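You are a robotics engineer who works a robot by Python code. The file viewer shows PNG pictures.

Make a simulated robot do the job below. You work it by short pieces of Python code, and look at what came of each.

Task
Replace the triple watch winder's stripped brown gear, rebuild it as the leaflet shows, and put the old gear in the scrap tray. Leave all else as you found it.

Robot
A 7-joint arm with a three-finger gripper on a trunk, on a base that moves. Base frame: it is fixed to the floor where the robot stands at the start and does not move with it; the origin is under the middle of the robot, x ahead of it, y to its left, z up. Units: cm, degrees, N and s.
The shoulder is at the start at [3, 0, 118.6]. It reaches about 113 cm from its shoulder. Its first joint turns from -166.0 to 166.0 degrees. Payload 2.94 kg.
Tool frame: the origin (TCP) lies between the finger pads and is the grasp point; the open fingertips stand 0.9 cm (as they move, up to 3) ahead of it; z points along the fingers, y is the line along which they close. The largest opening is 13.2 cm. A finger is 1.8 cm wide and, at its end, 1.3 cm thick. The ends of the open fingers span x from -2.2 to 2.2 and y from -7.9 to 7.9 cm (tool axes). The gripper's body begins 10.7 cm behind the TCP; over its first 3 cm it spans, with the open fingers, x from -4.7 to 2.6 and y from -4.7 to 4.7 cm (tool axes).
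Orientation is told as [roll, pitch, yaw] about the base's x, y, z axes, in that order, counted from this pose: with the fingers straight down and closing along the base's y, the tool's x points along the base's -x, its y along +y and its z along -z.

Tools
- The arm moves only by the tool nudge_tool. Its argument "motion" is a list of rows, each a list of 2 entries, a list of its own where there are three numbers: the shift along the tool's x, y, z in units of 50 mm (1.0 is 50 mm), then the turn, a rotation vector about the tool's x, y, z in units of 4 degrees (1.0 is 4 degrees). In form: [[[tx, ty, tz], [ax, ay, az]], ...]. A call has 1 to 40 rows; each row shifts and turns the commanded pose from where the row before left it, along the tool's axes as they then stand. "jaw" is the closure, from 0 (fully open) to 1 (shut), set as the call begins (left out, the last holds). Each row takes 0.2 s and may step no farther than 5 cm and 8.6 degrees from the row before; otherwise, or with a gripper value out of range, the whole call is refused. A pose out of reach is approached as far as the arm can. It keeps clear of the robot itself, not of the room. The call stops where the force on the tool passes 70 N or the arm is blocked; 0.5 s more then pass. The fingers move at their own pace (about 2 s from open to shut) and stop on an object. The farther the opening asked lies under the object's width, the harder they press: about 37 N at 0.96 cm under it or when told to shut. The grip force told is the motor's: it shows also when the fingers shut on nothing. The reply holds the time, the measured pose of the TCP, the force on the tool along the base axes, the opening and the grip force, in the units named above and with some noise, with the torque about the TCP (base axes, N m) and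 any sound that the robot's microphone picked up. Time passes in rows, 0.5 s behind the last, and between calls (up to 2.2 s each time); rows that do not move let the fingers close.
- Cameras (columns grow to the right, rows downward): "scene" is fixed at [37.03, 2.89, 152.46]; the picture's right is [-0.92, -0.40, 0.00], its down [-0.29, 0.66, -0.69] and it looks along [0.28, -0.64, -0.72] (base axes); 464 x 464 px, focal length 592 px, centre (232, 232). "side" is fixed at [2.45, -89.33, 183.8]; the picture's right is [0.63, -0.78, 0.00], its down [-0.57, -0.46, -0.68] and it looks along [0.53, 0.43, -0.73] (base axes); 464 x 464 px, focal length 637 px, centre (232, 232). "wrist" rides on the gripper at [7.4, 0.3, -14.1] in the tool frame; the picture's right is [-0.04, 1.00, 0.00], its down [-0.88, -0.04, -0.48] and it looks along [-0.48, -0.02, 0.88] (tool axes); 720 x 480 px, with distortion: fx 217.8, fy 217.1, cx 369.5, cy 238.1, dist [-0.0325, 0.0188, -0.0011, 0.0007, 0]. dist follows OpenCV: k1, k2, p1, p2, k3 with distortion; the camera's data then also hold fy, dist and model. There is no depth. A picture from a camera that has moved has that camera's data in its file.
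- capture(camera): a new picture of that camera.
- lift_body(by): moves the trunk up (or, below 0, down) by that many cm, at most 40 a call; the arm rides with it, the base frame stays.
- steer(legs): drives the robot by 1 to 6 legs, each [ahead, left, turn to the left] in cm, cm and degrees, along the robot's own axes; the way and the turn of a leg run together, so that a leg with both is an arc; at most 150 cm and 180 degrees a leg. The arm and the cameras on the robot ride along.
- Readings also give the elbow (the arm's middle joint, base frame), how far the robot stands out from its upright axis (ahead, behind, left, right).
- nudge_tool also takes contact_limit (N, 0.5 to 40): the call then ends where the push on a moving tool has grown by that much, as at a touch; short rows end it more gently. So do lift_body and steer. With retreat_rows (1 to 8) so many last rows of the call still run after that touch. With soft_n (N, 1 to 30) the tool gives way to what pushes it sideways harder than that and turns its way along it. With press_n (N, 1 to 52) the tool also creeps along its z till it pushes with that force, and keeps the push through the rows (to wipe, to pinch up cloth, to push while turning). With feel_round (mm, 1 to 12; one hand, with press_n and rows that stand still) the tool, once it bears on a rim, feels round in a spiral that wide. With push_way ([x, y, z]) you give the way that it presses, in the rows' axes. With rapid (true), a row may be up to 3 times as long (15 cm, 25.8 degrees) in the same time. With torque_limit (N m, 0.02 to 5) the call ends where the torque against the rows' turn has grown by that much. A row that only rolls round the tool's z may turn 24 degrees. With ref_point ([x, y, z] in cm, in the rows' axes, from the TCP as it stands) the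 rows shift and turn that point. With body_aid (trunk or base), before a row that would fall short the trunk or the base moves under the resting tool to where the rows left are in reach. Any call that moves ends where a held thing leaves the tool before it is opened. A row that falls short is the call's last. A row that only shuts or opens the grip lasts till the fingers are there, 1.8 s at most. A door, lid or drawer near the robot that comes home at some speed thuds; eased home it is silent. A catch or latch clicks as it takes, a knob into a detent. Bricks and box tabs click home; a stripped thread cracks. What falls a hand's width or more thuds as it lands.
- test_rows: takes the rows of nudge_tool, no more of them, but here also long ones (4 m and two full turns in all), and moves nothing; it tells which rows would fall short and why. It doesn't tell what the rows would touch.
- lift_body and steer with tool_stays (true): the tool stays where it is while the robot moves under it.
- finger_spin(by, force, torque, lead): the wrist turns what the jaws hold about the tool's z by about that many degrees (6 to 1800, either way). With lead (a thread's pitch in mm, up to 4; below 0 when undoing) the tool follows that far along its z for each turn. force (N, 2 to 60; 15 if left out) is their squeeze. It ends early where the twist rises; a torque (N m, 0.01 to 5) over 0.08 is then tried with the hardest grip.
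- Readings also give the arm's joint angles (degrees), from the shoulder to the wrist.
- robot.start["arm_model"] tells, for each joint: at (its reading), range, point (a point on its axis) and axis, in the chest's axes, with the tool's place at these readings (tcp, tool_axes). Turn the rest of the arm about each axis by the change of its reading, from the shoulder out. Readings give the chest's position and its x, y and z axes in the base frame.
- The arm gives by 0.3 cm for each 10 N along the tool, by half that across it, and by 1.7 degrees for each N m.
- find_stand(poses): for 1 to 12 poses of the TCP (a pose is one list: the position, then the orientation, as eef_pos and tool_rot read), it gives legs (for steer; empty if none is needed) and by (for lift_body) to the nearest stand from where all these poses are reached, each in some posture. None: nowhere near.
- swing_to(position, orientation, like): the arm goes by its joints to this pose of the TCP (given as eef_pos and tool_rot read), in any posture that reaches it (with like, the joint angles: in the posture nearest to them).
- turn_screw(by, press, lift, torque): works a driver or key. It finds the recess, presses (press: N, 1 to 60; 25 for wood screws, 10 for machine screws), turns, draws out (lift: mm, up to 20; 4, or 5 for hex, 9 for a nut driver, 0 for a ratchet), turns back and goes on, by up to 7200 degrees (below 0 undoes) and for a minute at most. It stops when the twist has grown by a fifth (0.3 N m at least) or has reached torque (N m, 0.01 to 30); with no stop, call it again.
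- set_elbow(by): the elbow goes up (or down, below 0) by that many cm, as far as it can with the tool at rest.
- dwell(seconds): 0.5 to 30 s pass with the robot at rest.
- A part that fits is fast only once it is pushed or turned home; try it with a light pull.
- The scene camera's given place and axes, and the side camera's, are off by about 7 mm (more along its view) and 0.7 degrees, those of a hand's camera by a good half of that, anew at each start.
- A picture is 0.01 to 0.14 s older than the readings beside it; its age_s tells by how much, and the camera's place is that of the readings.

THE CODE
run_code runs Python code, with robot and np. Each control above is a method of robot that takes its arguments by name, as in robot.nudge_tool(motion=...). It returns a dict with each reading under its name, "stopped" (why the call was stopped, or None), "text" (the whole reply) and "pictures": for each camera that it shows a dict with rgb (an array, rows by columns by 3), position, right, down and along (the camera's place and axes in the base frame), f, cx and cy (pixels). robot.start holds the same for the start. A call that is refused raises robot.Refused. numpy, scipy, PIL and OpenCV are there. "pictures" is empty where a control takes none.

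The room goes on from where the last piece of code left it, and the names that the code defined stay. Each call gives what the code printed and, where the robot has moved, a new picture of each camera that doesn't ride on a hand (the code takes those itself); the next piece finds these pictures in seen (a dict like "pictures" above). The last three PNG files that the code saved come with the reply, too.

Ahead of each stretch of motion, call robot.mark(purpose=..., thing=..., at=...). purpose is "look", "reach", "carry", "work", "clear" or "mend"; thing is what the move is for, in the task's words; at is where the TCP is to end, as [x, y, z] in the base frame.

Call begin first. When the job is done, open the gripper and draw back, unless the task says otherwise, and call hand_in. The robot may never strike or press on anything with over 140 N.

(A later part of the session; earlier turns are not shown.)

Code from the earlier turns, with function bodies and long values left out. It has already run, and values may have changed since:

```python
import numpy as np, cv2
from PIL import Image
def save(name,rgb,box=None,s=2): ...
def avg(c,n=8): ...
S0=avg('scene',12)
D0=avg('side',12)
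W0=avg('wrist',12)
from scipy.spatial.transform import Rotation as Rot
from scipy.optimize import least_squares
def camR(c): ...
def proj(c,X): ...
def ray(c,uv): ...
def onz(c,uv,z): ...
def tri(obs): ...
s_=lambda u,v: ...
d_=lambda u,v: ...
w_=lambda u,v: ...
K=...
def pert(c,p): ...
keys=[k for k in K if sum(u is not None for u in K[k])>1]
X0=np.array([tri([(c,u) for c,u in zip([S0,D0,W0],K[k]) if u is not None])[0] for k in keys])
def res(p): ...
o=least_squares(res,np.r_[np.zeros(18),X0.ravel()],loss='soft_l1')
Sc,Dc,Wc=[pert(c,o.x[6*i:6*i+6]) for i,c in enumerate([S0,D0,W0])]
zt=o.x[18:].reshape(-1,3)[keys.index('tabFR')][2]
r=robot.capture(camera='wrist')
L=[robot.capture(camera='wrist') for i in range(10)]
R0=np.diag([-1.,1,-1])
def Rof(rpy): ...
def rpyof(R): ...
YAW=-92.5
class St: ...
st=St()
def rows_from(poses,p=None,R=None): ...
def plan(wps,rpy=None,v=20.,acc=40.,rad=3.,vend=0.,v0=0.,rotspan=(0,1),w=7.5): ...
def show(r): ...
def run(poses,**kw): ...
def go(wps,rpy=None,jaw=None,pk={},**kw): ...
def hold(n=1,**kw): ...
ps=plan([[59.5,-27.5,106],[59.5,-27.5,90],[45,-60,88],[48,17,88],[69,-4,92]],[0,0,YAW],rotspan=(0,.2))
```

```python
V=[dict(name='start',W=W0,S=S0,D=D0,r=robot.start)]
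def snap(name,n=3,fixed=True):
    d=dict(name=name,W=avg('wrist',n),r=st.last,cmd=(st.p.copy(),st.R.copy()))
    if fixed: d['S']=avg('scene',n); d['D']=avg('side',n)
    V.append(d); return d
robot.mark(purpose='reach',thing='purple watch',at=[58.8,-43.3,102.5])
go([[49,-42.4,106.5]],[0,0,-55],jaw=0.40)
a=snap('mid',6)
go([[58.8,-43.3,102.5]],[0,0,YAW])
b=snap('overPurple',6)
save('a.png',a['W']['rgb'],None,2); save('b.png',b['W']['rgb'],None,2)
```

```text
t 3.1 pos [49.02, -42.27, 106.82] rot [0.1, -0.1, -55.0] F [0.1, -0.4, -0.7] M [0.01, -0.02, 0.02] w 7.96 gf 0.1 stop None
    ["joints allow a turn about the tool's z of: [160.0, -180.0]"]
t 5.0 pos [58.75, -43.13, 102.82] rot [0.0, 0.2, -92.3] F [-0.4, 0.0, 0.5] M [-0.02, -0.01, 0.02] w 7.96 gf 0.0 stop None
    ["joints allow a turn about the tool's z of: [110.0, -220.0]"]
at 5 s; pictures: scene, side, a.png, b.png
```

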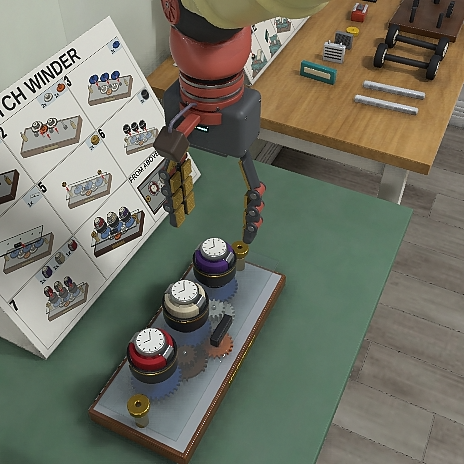

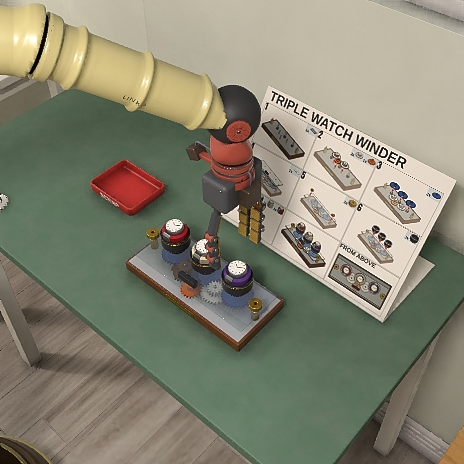

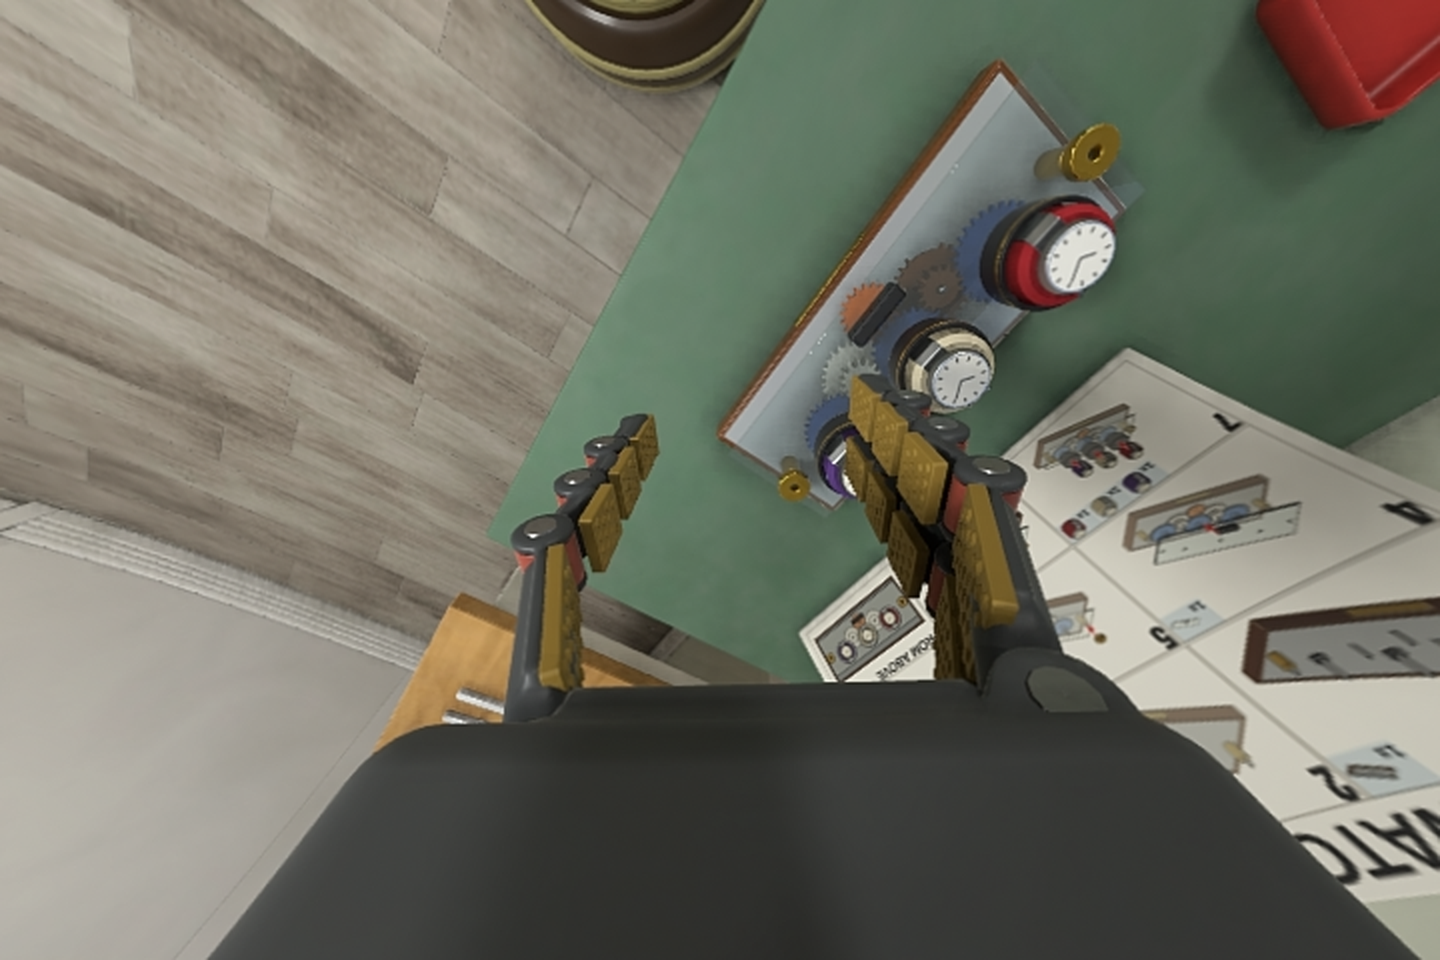

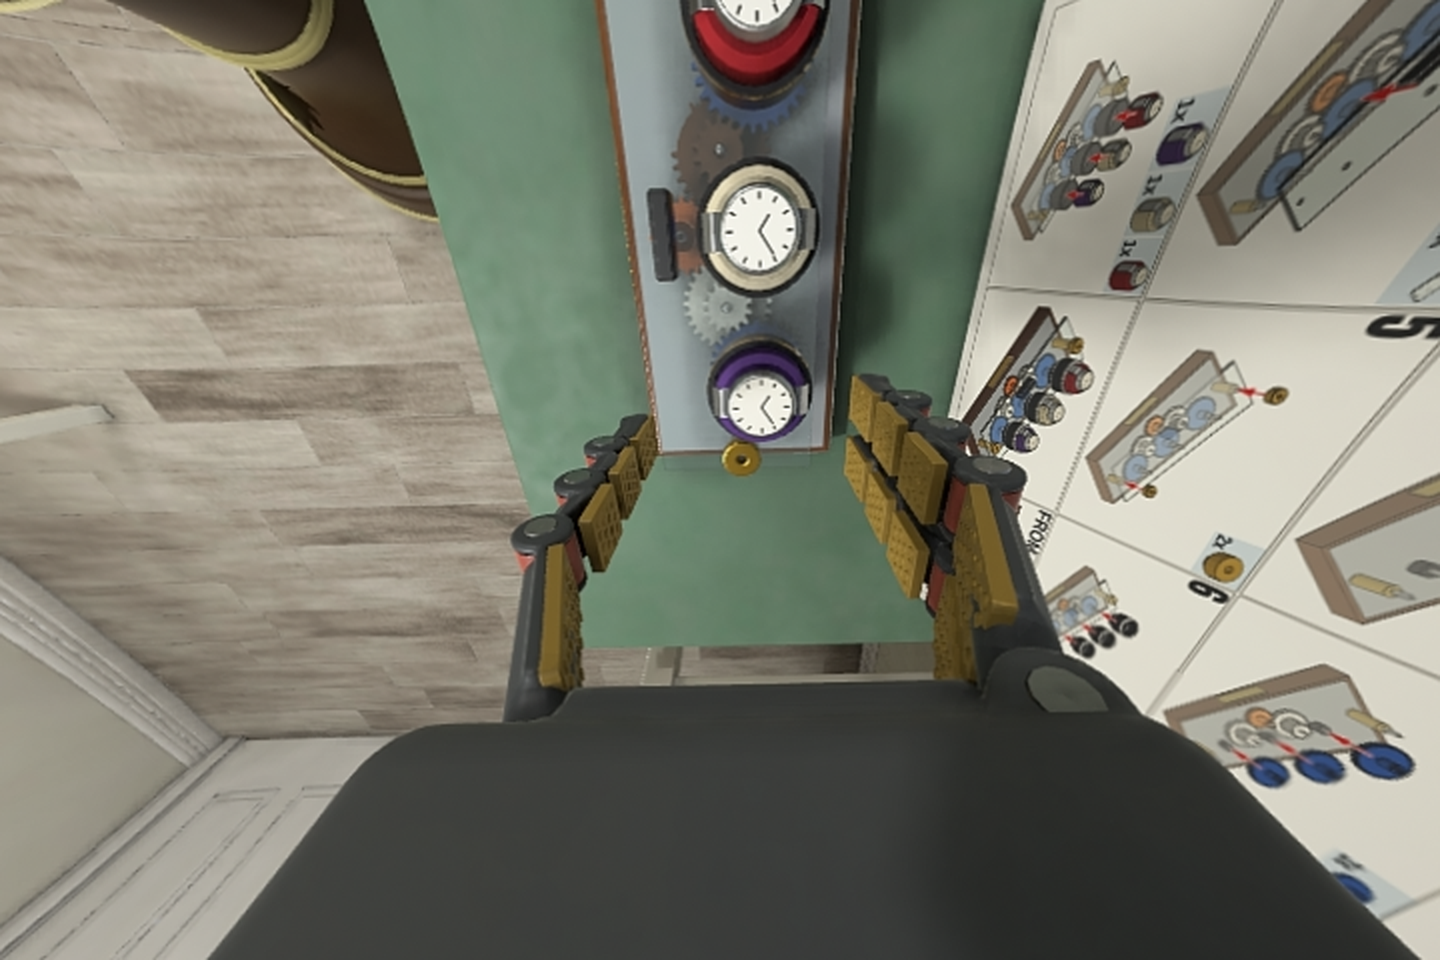

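```python
save('a.png',a['W']['rgb'],(345,20,585,270),5)
save('b.png',b['W']['rgb'],(280,0,460,250),6)
im1=Image.fromarray(b['S']['rgb']).crop((150,130,290,270)).resize((840,840),Image.LANCZOS)
im2=Image.fromarray(b['D']['rgb']).crop((170,180,290,300)).resize((840,840),Image.LANCZOS)
im=Image.new('RGB',(1680,840)); im.paste(im1,(0,0)); im.paste(im2,(840,0)); im.save('c.png')
for v in V: print(v['W']['position'],v['W']['right'],v['W']['along'],v['r']['eef_pos'],v['r']['tool_rot'])
print(st.last['text'])
```

```text
[ 24.67 -40.74 124.73] [0.04 1.   0.  ] [ 0.47 -0.02 -0.88] [32.02, -40.89, 110.61] [0.0, 0.2, 0.0]
[ 44.84 -36.   120.66] [0.84 0.54 0.  ] [ 0.26 -0.4  -0.88] [49.02, -42.27, 106.82] [0.1, -0.1, -55.0]
[ 59.4  -35.89 117.07] [ 1.   -0.08 -0.  ] [-0.04 -0.47 -0.88] [58.75, -43.13, 102.82] [0.0, 0.2, -92.3]
clock: 5.0
eef_pos: [58.75, -43.13, 102.82]
tool_rot: [0.0, 0.2, -92.3]
contact_force: [-0.4, 0.0, 0.5]
moment: [-0.02, -0.01, 0.02]
grip_width: 7.96
grip_force: 0.0
joint angles: [37.9, 33.7, 17.5, 70.0, 0.2, 58.6, 54.3]
elbow: [28.2, -19.89, 147.79]
joints allow a turn about the tool's z of: [110.0, -220.0]
trunk travel left (down, up): [-25.0, 29.0]
robot x, y, heading: [-0.05, -0.29, -0.3]
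stands out: [65.2, 27.0, 27.0, 49.5]
chest position: [0.57, -0.26, 118.48]
chest axes: [[1.0, 0.0, -0.0049], [0.0, 1.0, 0.0026], [0.0049, -0.0026, 1.0]]
at 5 s; pictures: a.png, b.png, c.png
```

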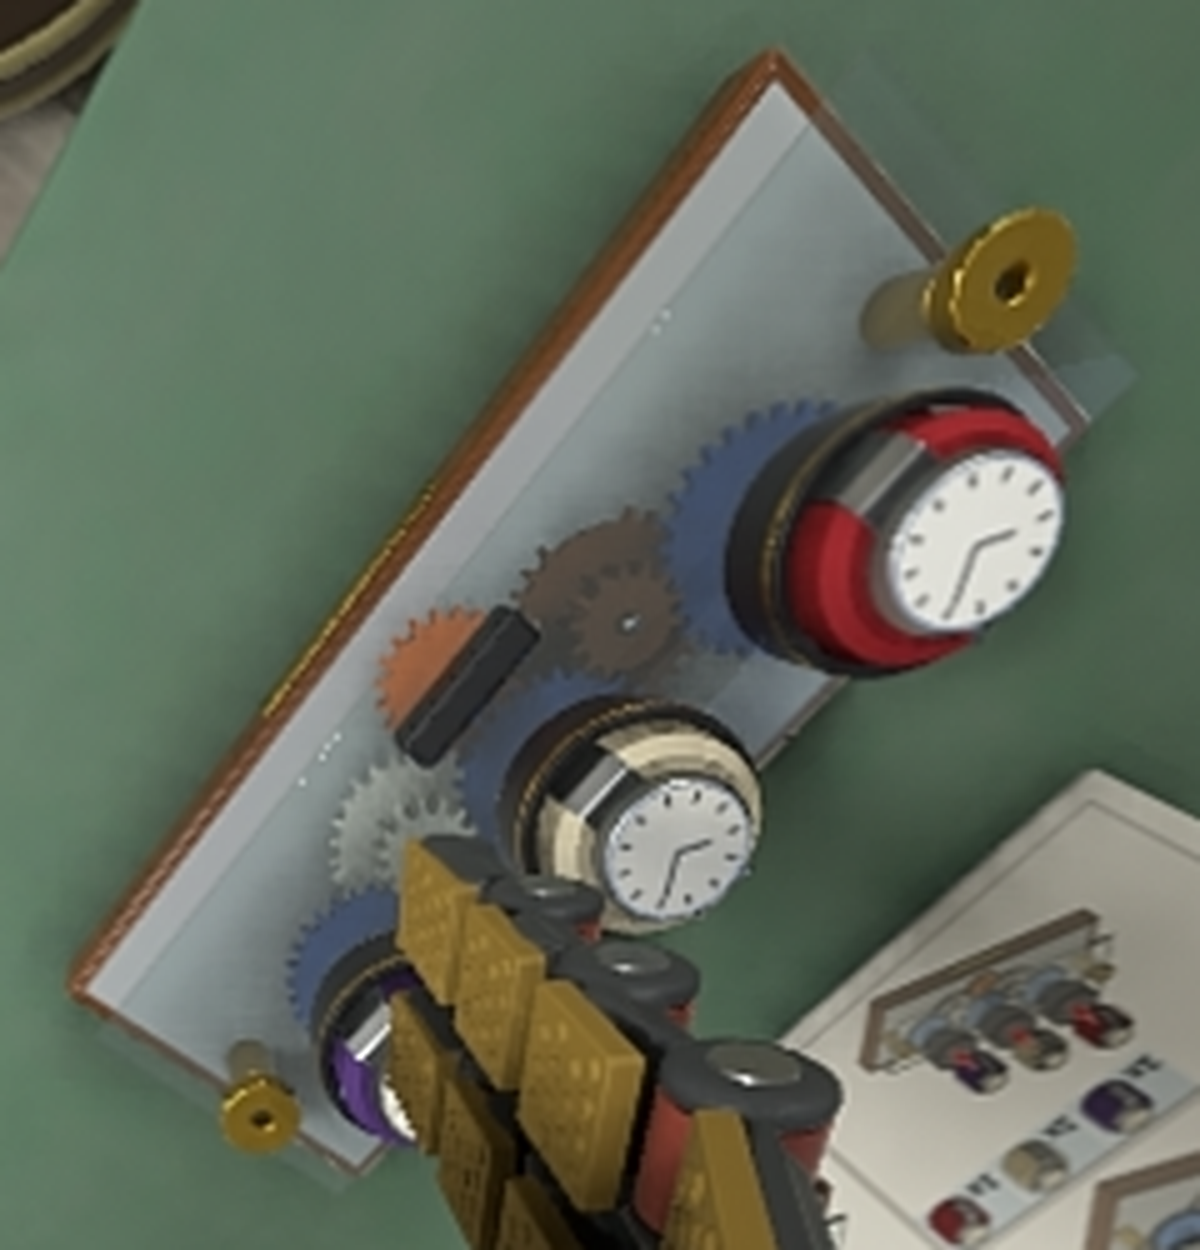

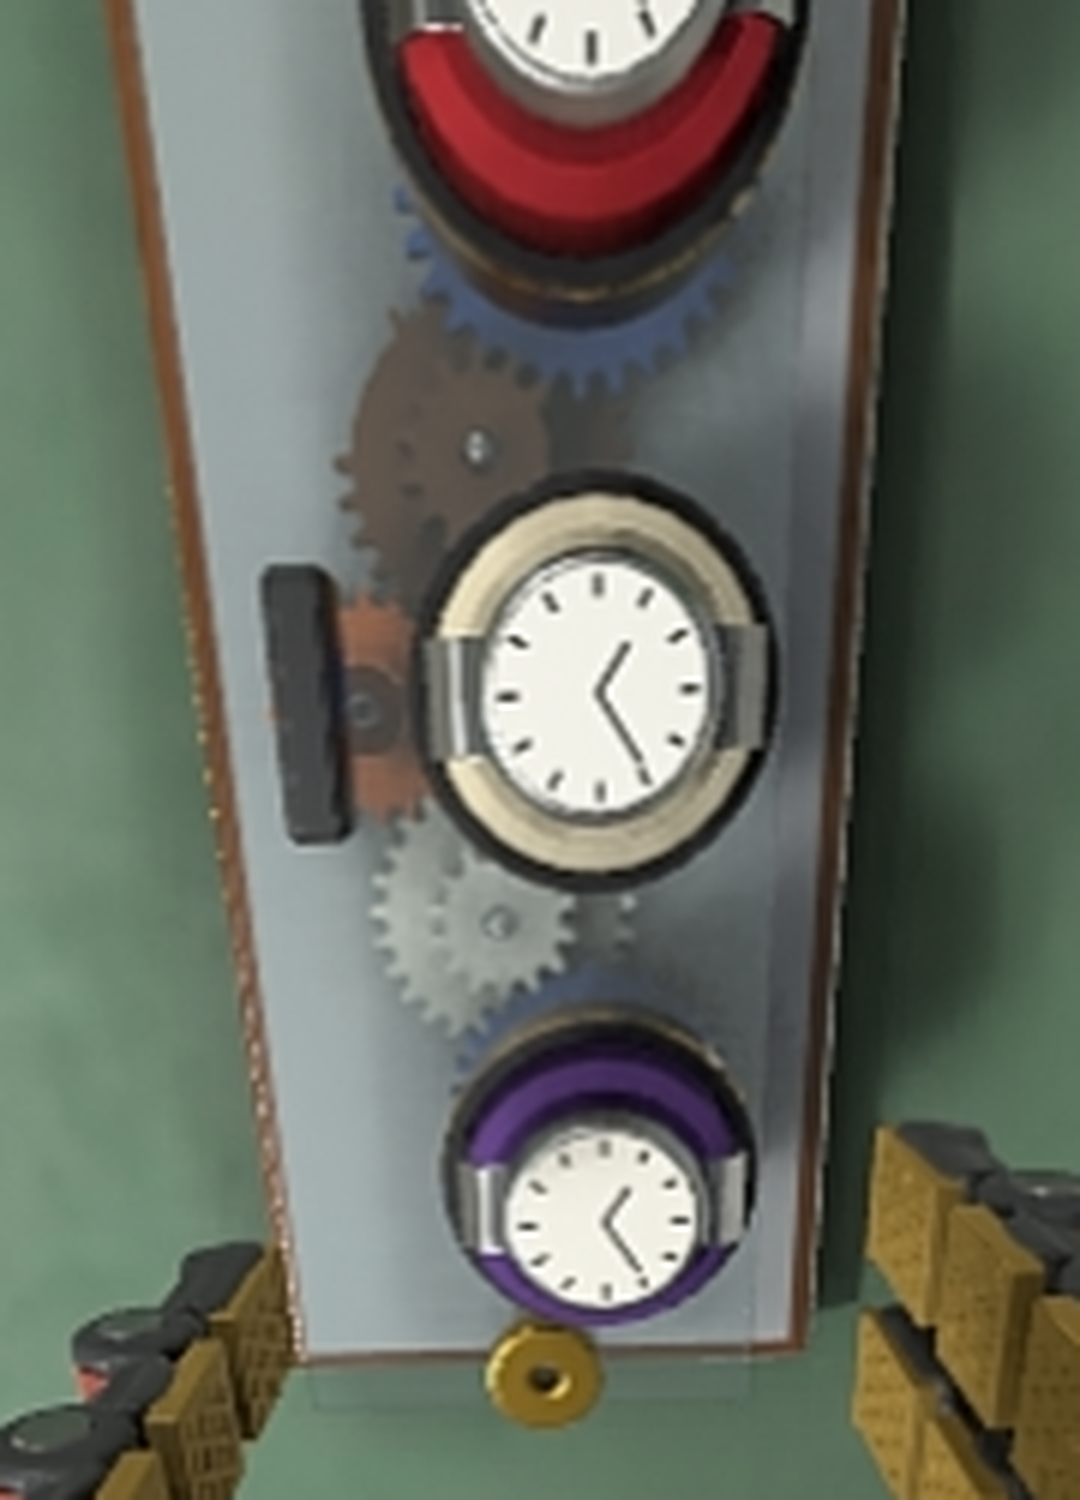

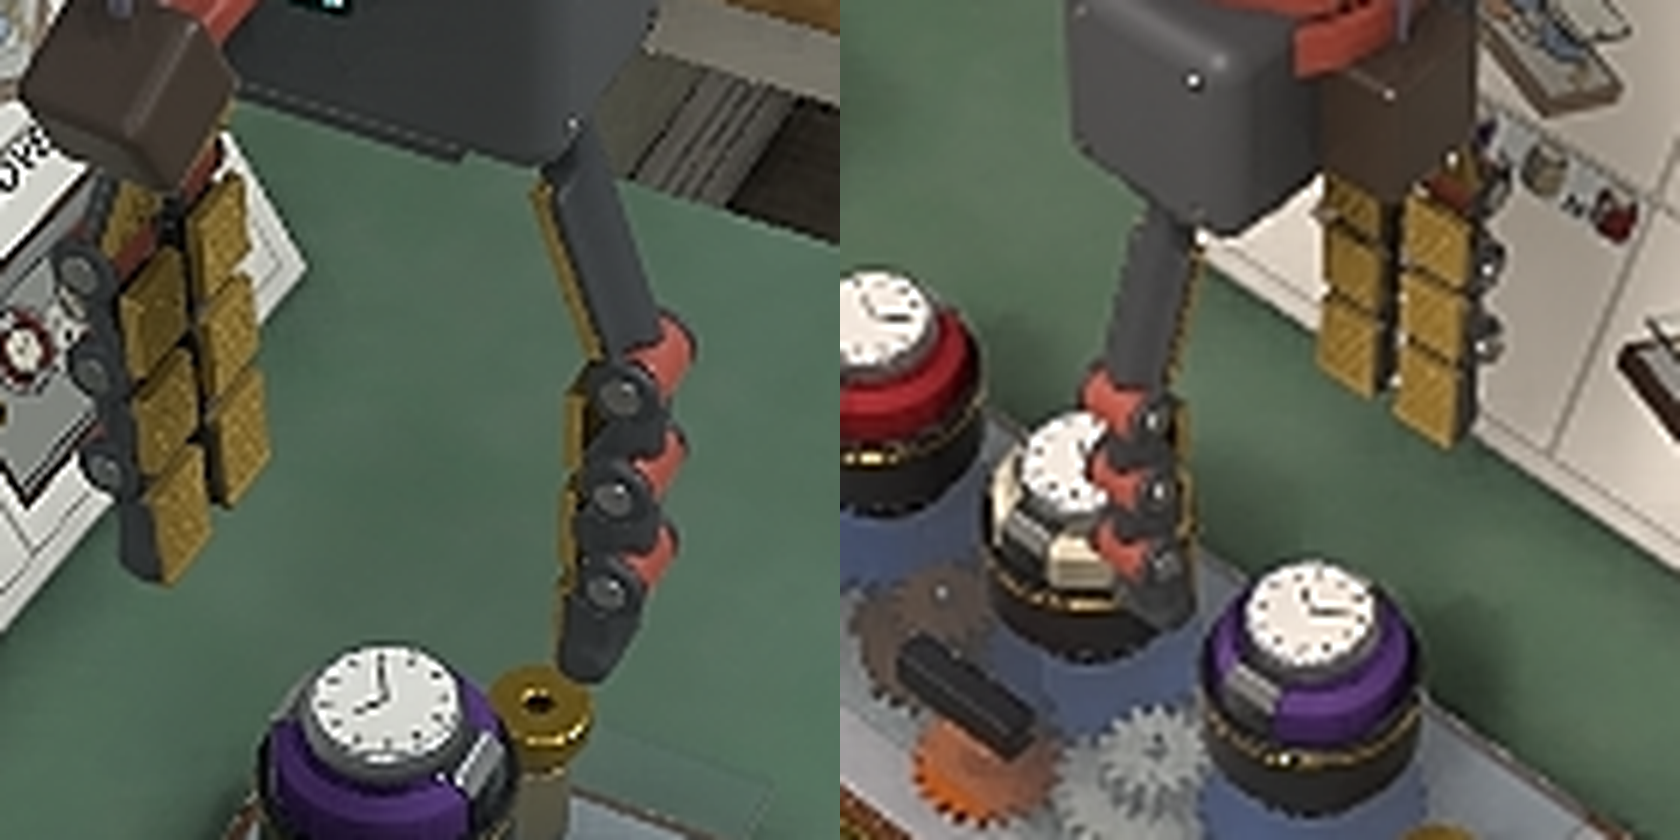

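```python
wa=lambda u,v:np.array([345+u/5,20+v/5]); wb=lambda u,v:np.array([280+u/6,v/6])
sb=lambda u,v:np.array([150+u/6,130+v/6]); db=lambda u,v:np.array([170+(u-840)/7,180+v/7])
OBS=[] # (point, camtype, camdict, uv, sigma)
for k,v in K.items():
    for t,c,u in zip('SDW',[S0,D0,W0],v):
        if u is not None and k!='tabFR': OBS.append((k,t,c,u,.8 if k[:4] in('leaf','glas') else .4))
for k,u in dict(nutL=(1013,283),nutR=(262,1118),red=(975,545),cream=(678,853),pinL=(628,623),plateFL=(777,81),plateFR=(88,992),leafBL=(1093,769),glassFL=(862,50),glassFR=(97,1043)).items():
    OBS.append((k,'W',a['W'],wa(*u),.8 if k[:4] in('leaf','glas') else .4))
for k,u in dict(cream=(599,692),purple=(605,1223),nutR=(545,1379),pinL=(478,447),pinR=(499,922),plateFR=(306,1353),plateBR=(793,1340),glassFR=(315,1410)).items():
    OBS.append((k,'W',b['W'],wb(*u),.8 if k[:4] in('leaf','glas') else .4))
# tool-frame features: (view, camtype, uv, xcode, yside)
FT=[(b,'W',wb(878,1129),'o',1),(b,'W',wb(868,1233),'i',1),(b,'W',wb(860,1312),'-i',1),(b,'W',wb(852,1413),'-o',1),
(b,'W',wb(278,1245),'s',-1),(b,'W',wb(289,1358),'-s',-1),
(b,'S',sb(165,585),'o',1),(b,'S',sb(210,532),'i',1),(b,'S',sb(226,507),'-i',1),(b,'S',sb(270,455),'-o',1),
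(b,'D',db(1317,363),'o',1),(b,'D',db(1372,397),'i',1),(b,'D',db(1394,412),'-i',1),(b,'D',db(1452,447),'-o',1)]
def pertc(c,p):  # correction in the camera's own axes
    d=dict(c); M=camR(c); d['position']=c['position']+M.T@p[:3]
    d['right'],d['down'],d['along']=Rot.from_rotvec(np.radians(p[3:6])).as_matrix()@M
    return d
def toolpose(v):
    return np.array(v['r']['eef_pos'],float),Rof(v['r']['tool_rot'])
def BA():
    global CAL,PT,FP
    keys=[k for k in sorted(set(o[0] for o in OBS)) if sum(o[0]==k for o in OBS)>1]
    X0=np.array([tri([(o[2],o[3]) for o in OBS if o[0]==k])[0] for k in keys])
    wc=[]; 
    for o in OBS:
        if o[1]=='W' and not any(o[2] is w for w in wc): wc.append(o[2])
    nW=len(wc)
    def res(p,det=False):
        cal=dict(zip('SDW',p[:18].reshape(3,6))); xo,xi,dd=p[18:21]
        pv=p[21:21+6*nW].reshape(-1,6); X=p[21+6*nW:].reshape(-1,3); r=[]
        cs={id(w):pertc(w,cal['W']+pv[i]) for i,w in enumerate(wc)}
        cS,cD=pertc(S0,cal['S']),pertc(D0,cal['D'])
        for k,t,c,u,sg in OBS:
            if k not in keys: continue
            cc=cs[id(c)] if t=='W' else cS if t=='S' else cD
            e=proj(cc,X[keys.index(k)])[0]-u; r+=list(e/sg)
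            if det and np.abs(e).max()>.7: print(k,t,e)
        for v,t,u,xc,ys in FT:
            x={'o':xo,'i':xi,'s':(xo-xi)/2}[xc[-1]]*(-1 if xc[0]=='-' else 1)
            tp,tR=toolpose(v); Xf=tp+tR@np.array([x,ys*v['r']['grip_width']/2,dd])
            cc=pertc(v['W'],cal['W']) if t=='W' else cS if t=='S' else cD
            e=proj(cc,Xf)[0]-u; r+=list(e/.5)
            if det: print('F',t,xc,e)
        r+=list(p[:18]/np.array([.5]*12+[.3]*6)); r+=list((pv/np.array([.04]*3+[.1]*3)).ravel())
        return np.array(r)
    o=least_squares(res,np.r_[np.zeros(18),2.2,.4,2.3,np.zeros(6*nW),X0.ravel()],loss='soft_l1')
    res(o.x,True)
    CAL=dict(zip('SDW',o.x[:18].reshape(3,6))); FP=o.x[18:21]; PT=dict(zip(keys,o.x[21+6*nW:].reshape(-1,3)))
    print(CAL,FP,o.cost); print(o.x[21:21+6*nW].reshape(-1,6))
    for k in keys: print(k,PT[k])
BA()
def C(v,t): return pertc(v[t],CAL[t])
```

```text
pinR W [0.13 0.74]
glassFL W [-0.84 -0.76]
nutR W [-0.17  0.73]
pinL W [0.78 0.28]
plateFR W [-0.93 -0.04]
glassFL W [0.96 0.09]
F W o [-0.23 -0.5 ]
F W i [-0.22  2.32]
F W -i [ 0.25 -0.32]
F W -o [0.11 0.41]
F W s [ 0.08 -0.18]
F W -s [ 0.92 -0.57]
F S o [ 0.69 -0.15]
F S i [-0.27  0.08]
F S -i [ 0.65 -0.46]
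F S -o [-0.43 -0.02]
F D o [0.1  0.13]
F D i [-0.63 -0.23]
F D -i [0.26 0.18]
F D -o [-0.74 -0.23]
{'S': array([ 0.39,  0.23, -0.13, -0.07, -0.11, -0.23]), 'D': array([-0.48,  0.17, -0.22,  0.23,  0.18, -0.35]), 'W': array([-0.47,  0.32,  0.12,  0.37,  0.17,  0.13])} [2.13 0.47 2.42] 33.12363376424406
[[ 0.01  0.02  0.01  0.08  0.    0.03]
 [-0.01  0.08 -0.02  0.09  0.04 -0.06]
 [-0.04 -0.02  0.01 -0.06  0.06  0.07]]
cream [ 59.62 -35.82  95.82]
glassFL [ 53.64 -20.92  89.42]
glassFR [ 52.27 -50.14  89.57]
leafBL [ 75.69 -26.04  84.71]
leafBR [ 72.96 -67.72  84.64]
leafTR [ 87.59 -68.59 110.53]
nutL [ 59.07 -22.47  91.07]
nutR [ 57.82 -49.04  91.03]
pinL [ 57.97 -31.75  88.9 ]
pinR [ 57.6  -39.71  88.66]
plateBR [ 63.99 -50.54  86.72]
plateFL [ 52.98 -21.06  86.79]
plateFR [ 51.6  -49.95  86.71]
purple [ 59.25 -43.78  95.8 ]
red [ 59.94 -27.88  95.87]
at 5 s; pictures: none, as the robot has not moved
```

```python
FT[1]=(b,'W',wb(868,1250),'i',1)
from PIL import ImageDraw
def circ(c,r,z,n=72):
    t=np.linspace(0,2*np.pi,n+1); return np.stack([c[0]+r*np.cos(t),c[1]+r*np.sin(t),np.full(n+1,z)],1)
def ov(cam,box,s,curves,dots=True):
    im=Image.fromarray(cam['rgb']).crop(box); im=im.resize((int(im.width*s),int(im.height*s)),Image.BICUBIC); d=ImageDraw.Draw(im)
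    cols=['lime','cyan','yellow','magenta','red','white','orange']
    for i,cv in enumerate(curves):
        uv=(proj(cam,cv)-np.array(box[:2]))*s
        for p in uv: d.ellipse([p[0]-1.2,p[1]-1.2,p[0]+1.2,p[1]+1.2],fill=cols[i%7])
    return im
def cat(ims,name):
    im=Image.new('RGB',(sum(i.width for i in ims),max(i.height for i in ims))); x=0
    for i in ims: im.paste(i,(x,0)); x+=i.width
    im.save(name)
def boxat(cam,X,h): 
    u=proj(cam,X)[0]; return (int(u[0]-h),int(u[1]-h),int(u[0]-h)+2*h,int(u[1]-h)+2*h)
c=PT['red']
cv=[circ(c,1.7,95.85),circ(c,2.4,94.3),circ(c,2.8,92.7),circ(c,2.8,90.2),circ(c,3.1,88.0)]
s0=C(V[0],'S'); w1=C(a,'W'); d0=C(V[0],'D')
cat([ov(s0,boxat(s0,[c[0],c[1],92],45),9,cv),ov(w1,boxat(w1,[c[0],c[1],92],45),9,cv)],'a.png')
c=PT['cream']; w2=C(b,'W')
cv=[circ(c,1.7,95.85),circ(c,2.4,94.3),circ(c,2.8,92.7),circ(c,2.8,90.2),circ(c,3.1,88.0)]
cat([ov(w2,boxat(w2,[c[0],c[1],92],45),9,cv),ov(d0,boxat(d0,[c[0],c[1],92],30),13.5,cv)],'b.png')
```

```text
at 5 s; pictures: a.png, b.png
```

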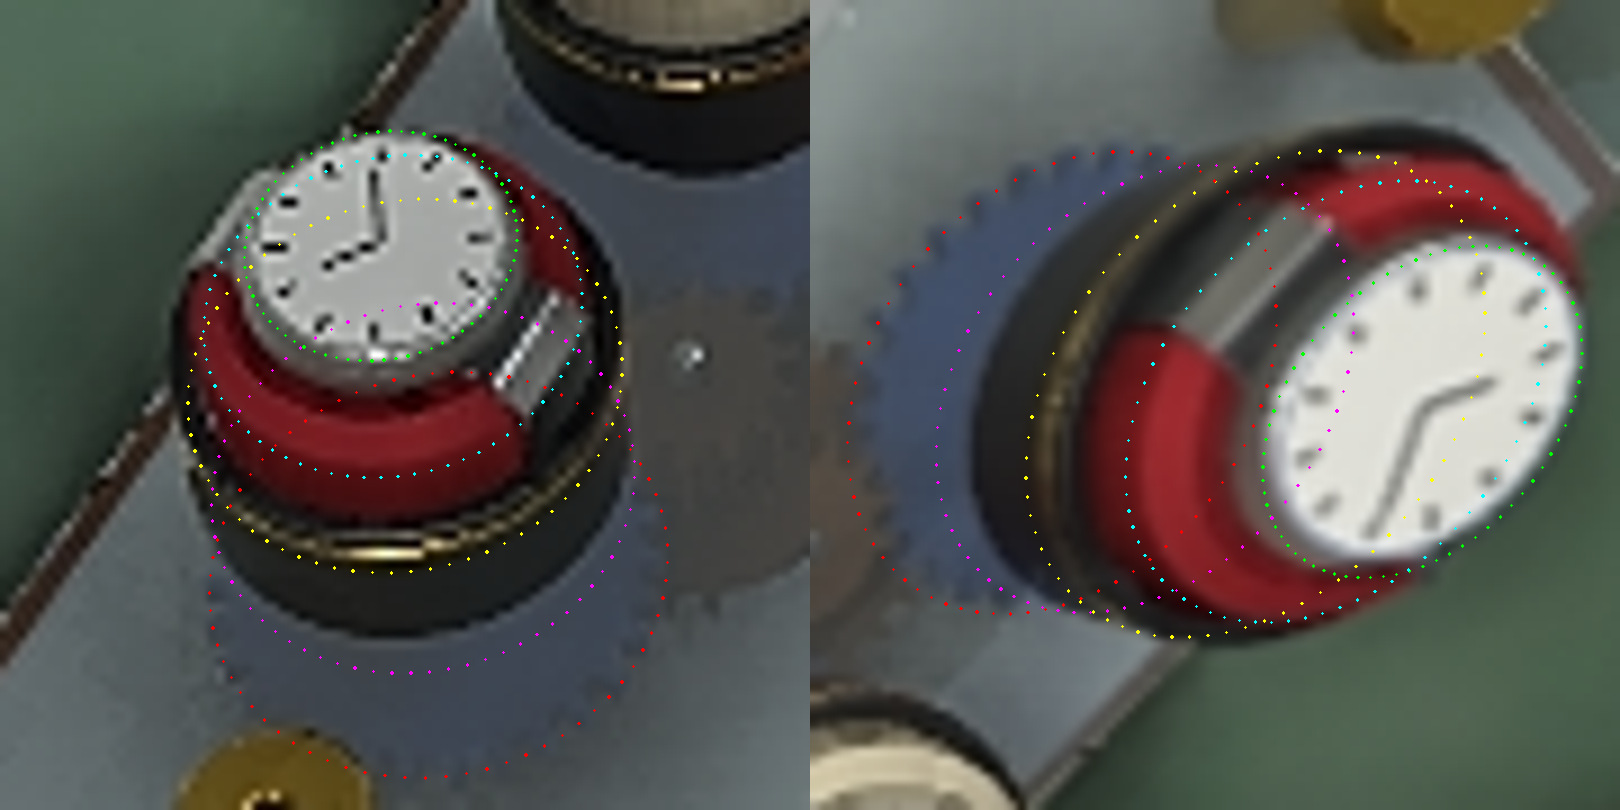

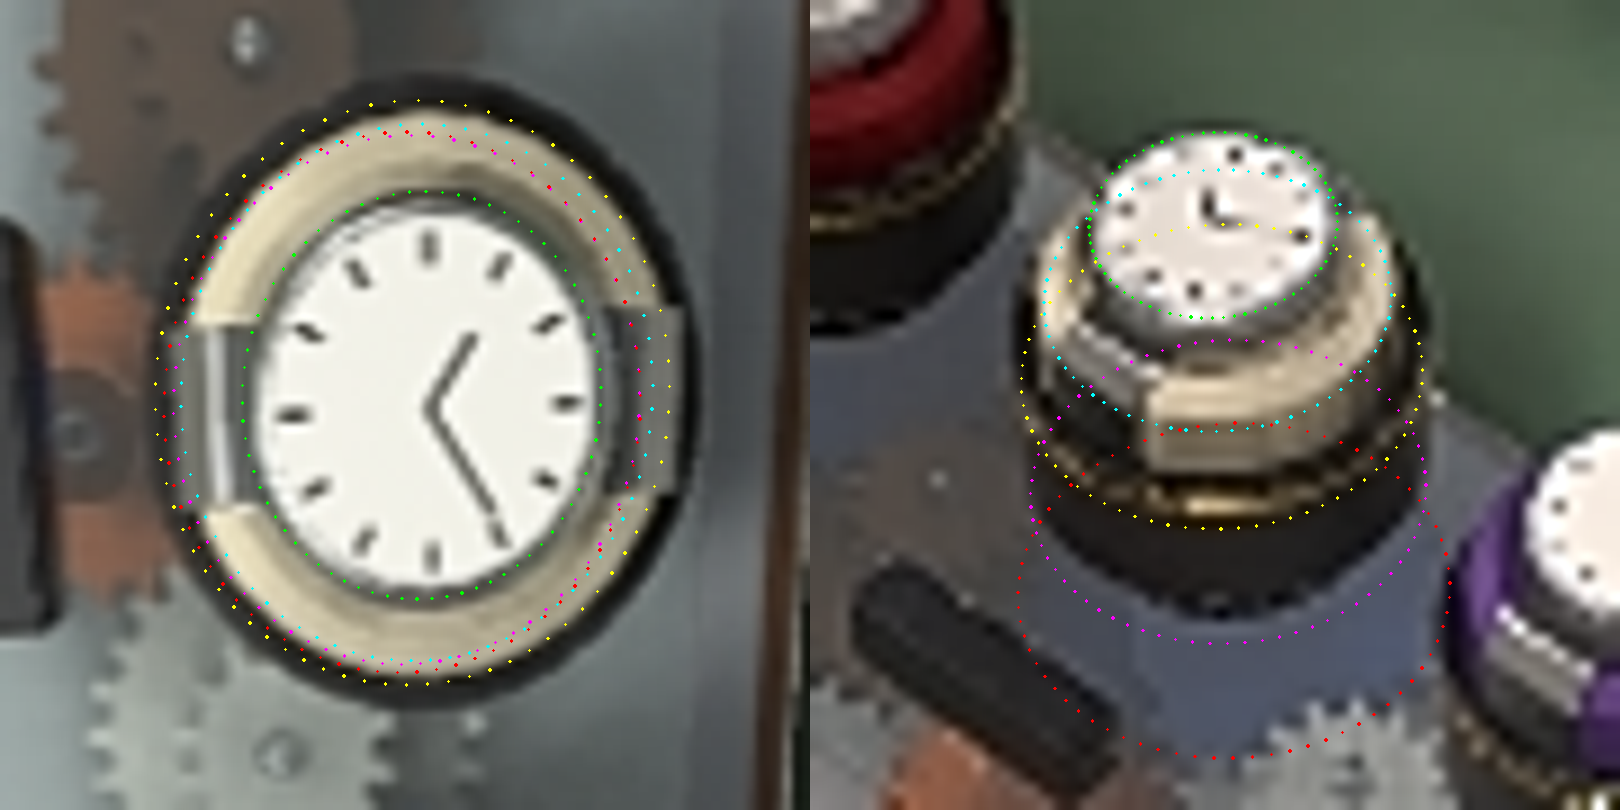

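```python
def cvs(c): return [circ(c,2.45,94.75),circ(c,2.45,93.6),circ(c,2.9,93.7),circ(c,2.9,91.1),circ(c,3.1,88.1)]
c=PT['red']; cv=cvs(c)
cat([ov(s0,boxat(s0,[c[0],c[1],92],45),9,cv),ov(w1,boxat(w1,[c[0],c[1],92],45),9,cv)],'a.png')
c=PT['cream']; cv=cvs(c)
cat([ov(w2,boxat(w2,[c[0],c[1],92],45),9,cv),ov(w1,boxat(w1,[c[0],c[1],92],45),9,cv)],'b.png')
save('c.png',b['W']['rgb'],(480,0,720,330),4)
```

```text
at 5 s; pictures: a.png, b.png, c.png
```

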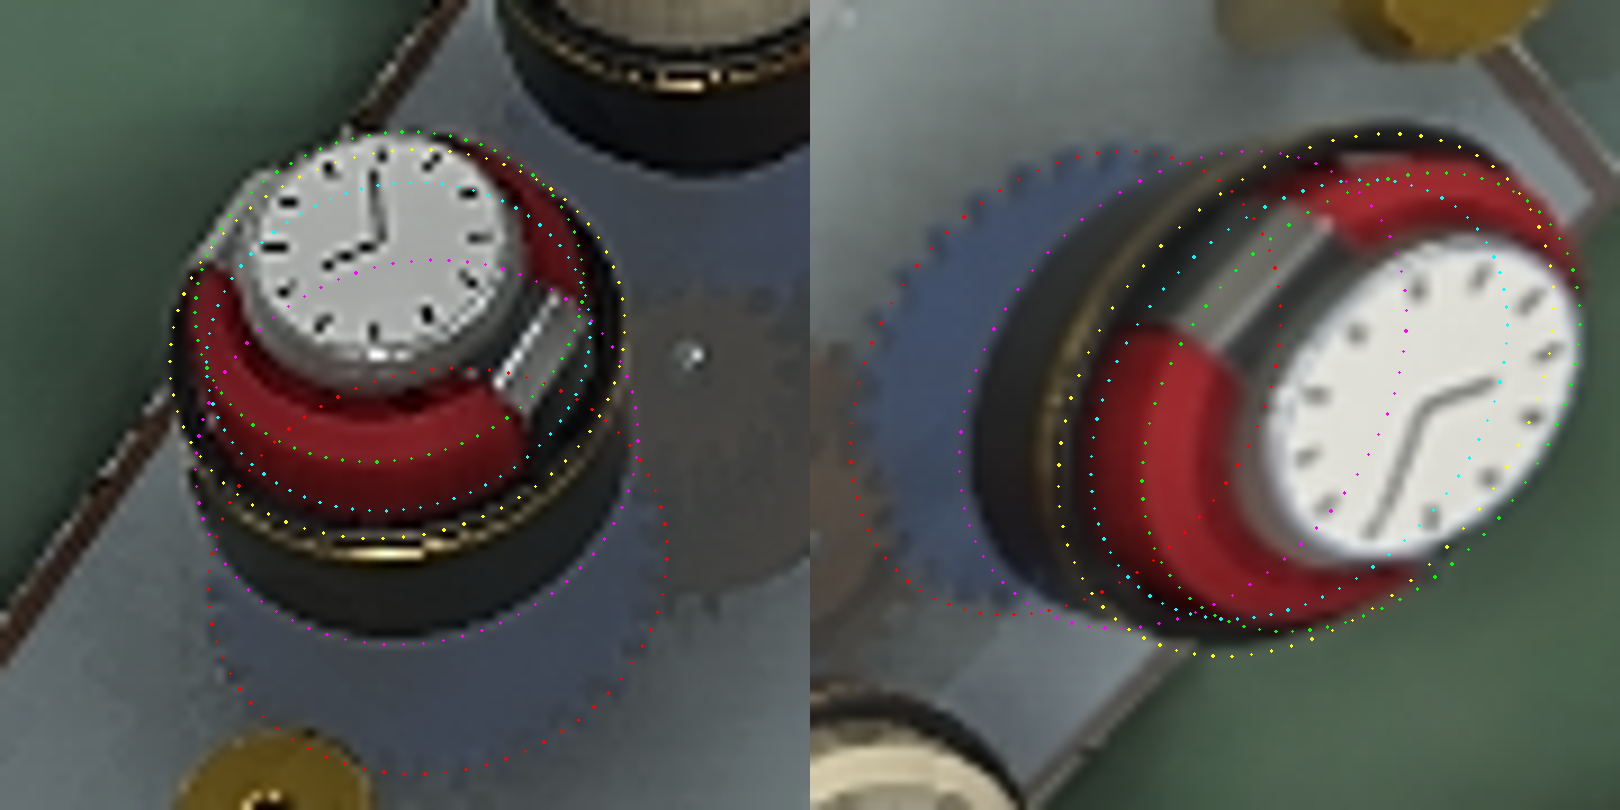

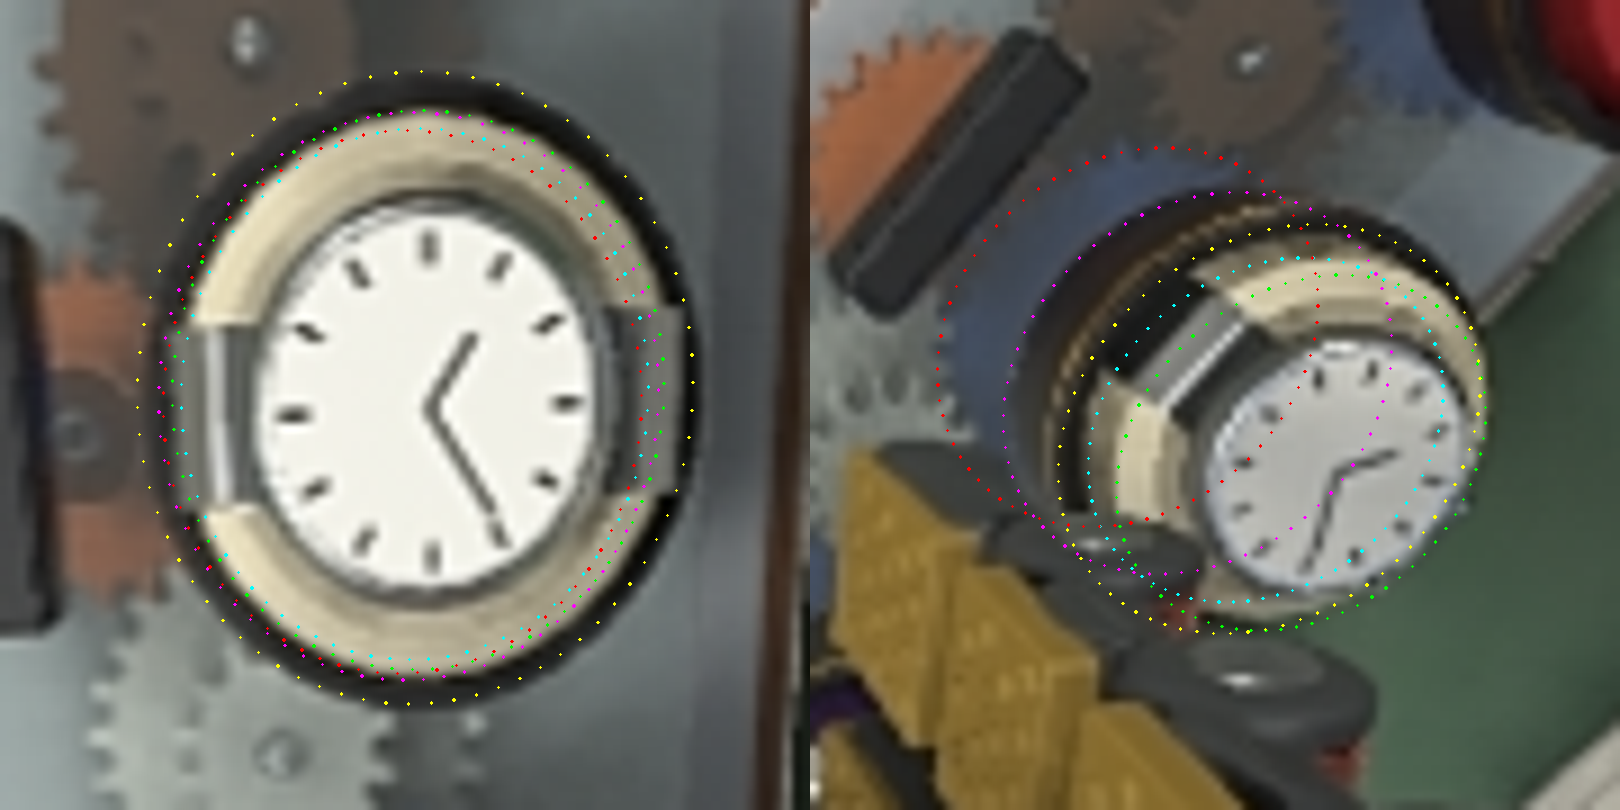

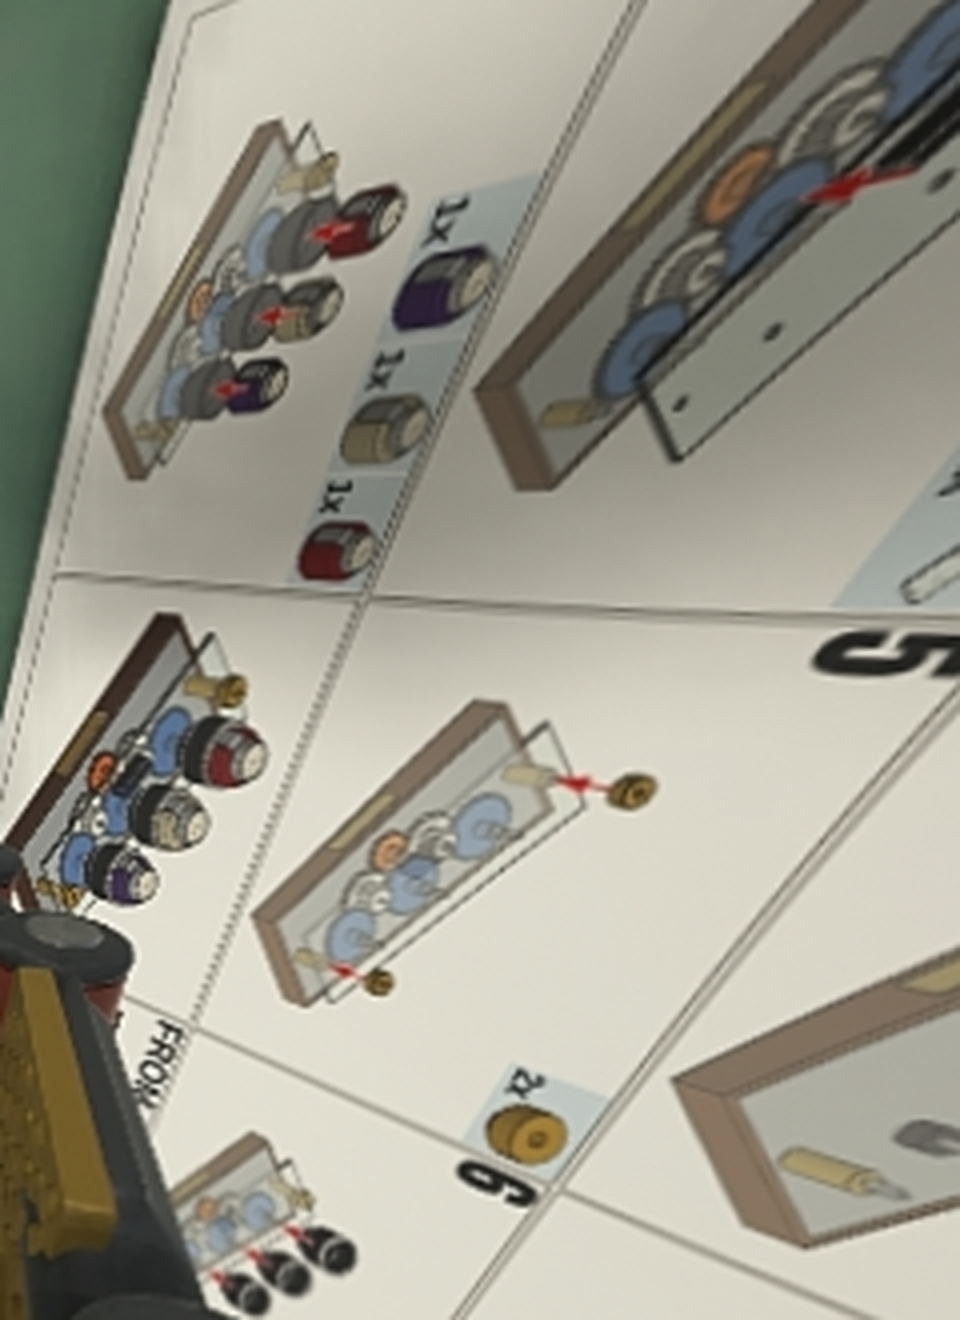

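```python
BA()
s0=C(V[0],'S'); w1=C(a,'W'); d0=C(V[0],'D'); w0=C(V[0],'W'); w2=C(b,'W')
X,e=tri([(s0,np.array([1031,523])/2.5),(w0,np.array([411,394])/2),(w1,np.array([487,537])/2)]); print(X,e)
ZT=84.5
for c,u in [(s0,(790/2.5,464)),(w1,(383,0)),(w2,(182,0)),(w0,(720,197)),(w0,(400,197.5))]: print(onz(c,u,ZT))
print('tray',onz(w1,(1258/2,12/2),ZT+.3),onz(w1,(1325/2,125/2),ZT+.3),[onz(d0,np.array(u)/2.5,ZT+2.2) for u in [(312,401),(410,462),(328,528)]])
YAW=-92.7
EU=np.array([np.sin(np.radians(2.7)),np.cos(np.radians(2.7)),0]); EV=np.array([EU[1],-EU[0],0]); UP=np.array([0,0,1.])
def J(w): return float(np.clip(1-w/13.25,0,1))
def sync(r=None,g=.8,gr=.35):
    r=r or st.last
    st.p=st.p+g*(np.array(r['eef_pos'])-st.p)
    rv=Rot.from_matrix(st.R.T@Rof(r['tool_rot'])).as_rotvec()
    st.R=st.R@Rot.from_rotvec(rv*gr).as_matrix()
DOWN=[0,0,YAW]
sync(g=1)
pp=PT['purple']
robot.mark(purpose='reach',thing='purple watch',at=[pp[0],pp[1],96.85])
go([[pp[0],pp[1],100.3],[pp[0],pp[1],96.85]],DOWN,jaw=J(6.5),pk=dict(v=8,acc=20,rad=1.5))
c=snap('atPurple')
save('a.png',c['W']['rgb'],(270,120,490,330),5)
cat([ov(C(c,'S'),boxat(s0,[pp[0],pp[1],95],50),8,[]),ov(C(c,'D'),boxat(d0,[pp[0],pp[1],95],40),10,[])],'b.png')
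```

```text
pinR W [0.13 0.74]
glassFL W [-0.85 -0.75]
nutR W [-0.18  0.73]
pinL W [0.77 0.29]
plateFR W [-0.95 -0.04]
glassFL W [0.96 0.09]
F W o [-0.21 -0.25]
F W i [-0.24  0.12]
F W -i [ 0.27 -0.43]
F W -o [0.09 0.65]
F W s [ 0.1  -0.19]
F W -s [ 0.98 -0.23]
F S o [ 0.66 -0.15]
F S i [-0.16 -0.08]
F S -i [ 0.51 -0.29]
F S -o [-0.44 -0.02]
F D o [0.15 0.13]
F D i [-0.44 -0.13]
F D -i [0.17 0.1 ]
F D -o [-0.69 -0.21]
{'S': array([ 0.42,  0.24, -0.14, -0.07, -0.09, -0.2 ]), 'D': array([-0.47,  0.16, -0.23,  0.24,  0.19, -0.32]), 'W': array([-0.47,  0.29,  0.12,  0.4 ,  0.17,  0.18])} [2.13 0.43 2.43] 28.61150840055371
[[ 0.01  0.02  0.01  0.08  0.01  0.03]
 [-0.01  0.09 -0.03  0.09  0.03 -0.07]
 [-0.04 -0.01  0.01 -0.04  0.06  0.07]]
cream [ 59.61 -35.81  95.81]
glassFL [ 53.62 -20.92  89.41]
glassFR [ 52.27 -50.14  89.57]
leafBL [ 75.68 -26.03  84.7 ]
leafBR [ 72.97 -67.72  84.65]
leafTR [ 87.6  -68.57 110.53]
nutL [ 59.05 -22.47  91.06]
nutR [ 57.82 -49.04  91.03]
pinL [ 57.96 -31.75  88.9 ]
pinR [ 57.59 -39.7   88.65]
plateBR [ 63.99 -50.54  86.71]
plateFL [ 52.97 -21.06  86.77]
plateFR [ 51.6  -49.95  86.71]
purple [ 59.24 -43.77  95.79]
red [ 59.93 -27.88  95.87]
[ 37.08 -74.71  83.46] [[0.6, 0.7], [-0.4, 0.6], [0.2, -0.0]]
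[ 38.86 -26.74  84.5 ]
[ 39.2  -25.22  84.5 ]
[ 39.68 -23.45  84.5 ]
[41.04 22.46 84.5 ]
[ 38.37 -36.11  84.5 ]
tray [ 63.93 -11.06  84.8 ] [ 72.86 -11.47  84.8 ] [array([74.26,  1.52, 86.7 ]), array([ 73.8 , -11.32,  86.7 ]), array([ 63.31, -11.45,  86.7 ])]
t 6.6 pos [59.41, -43.77, 96.66] rot [0.0, 0.0, -92.9] F [0.0, 0.5, -0.7] M [-0.03, -0.01, -0.02] w 6.44 gf 0.1 stop None
    ["joints allow a turn about the tool's z of: [110.0, -220.0]"]
at 7 s; pictures: scene, side, a.png, b.png
```

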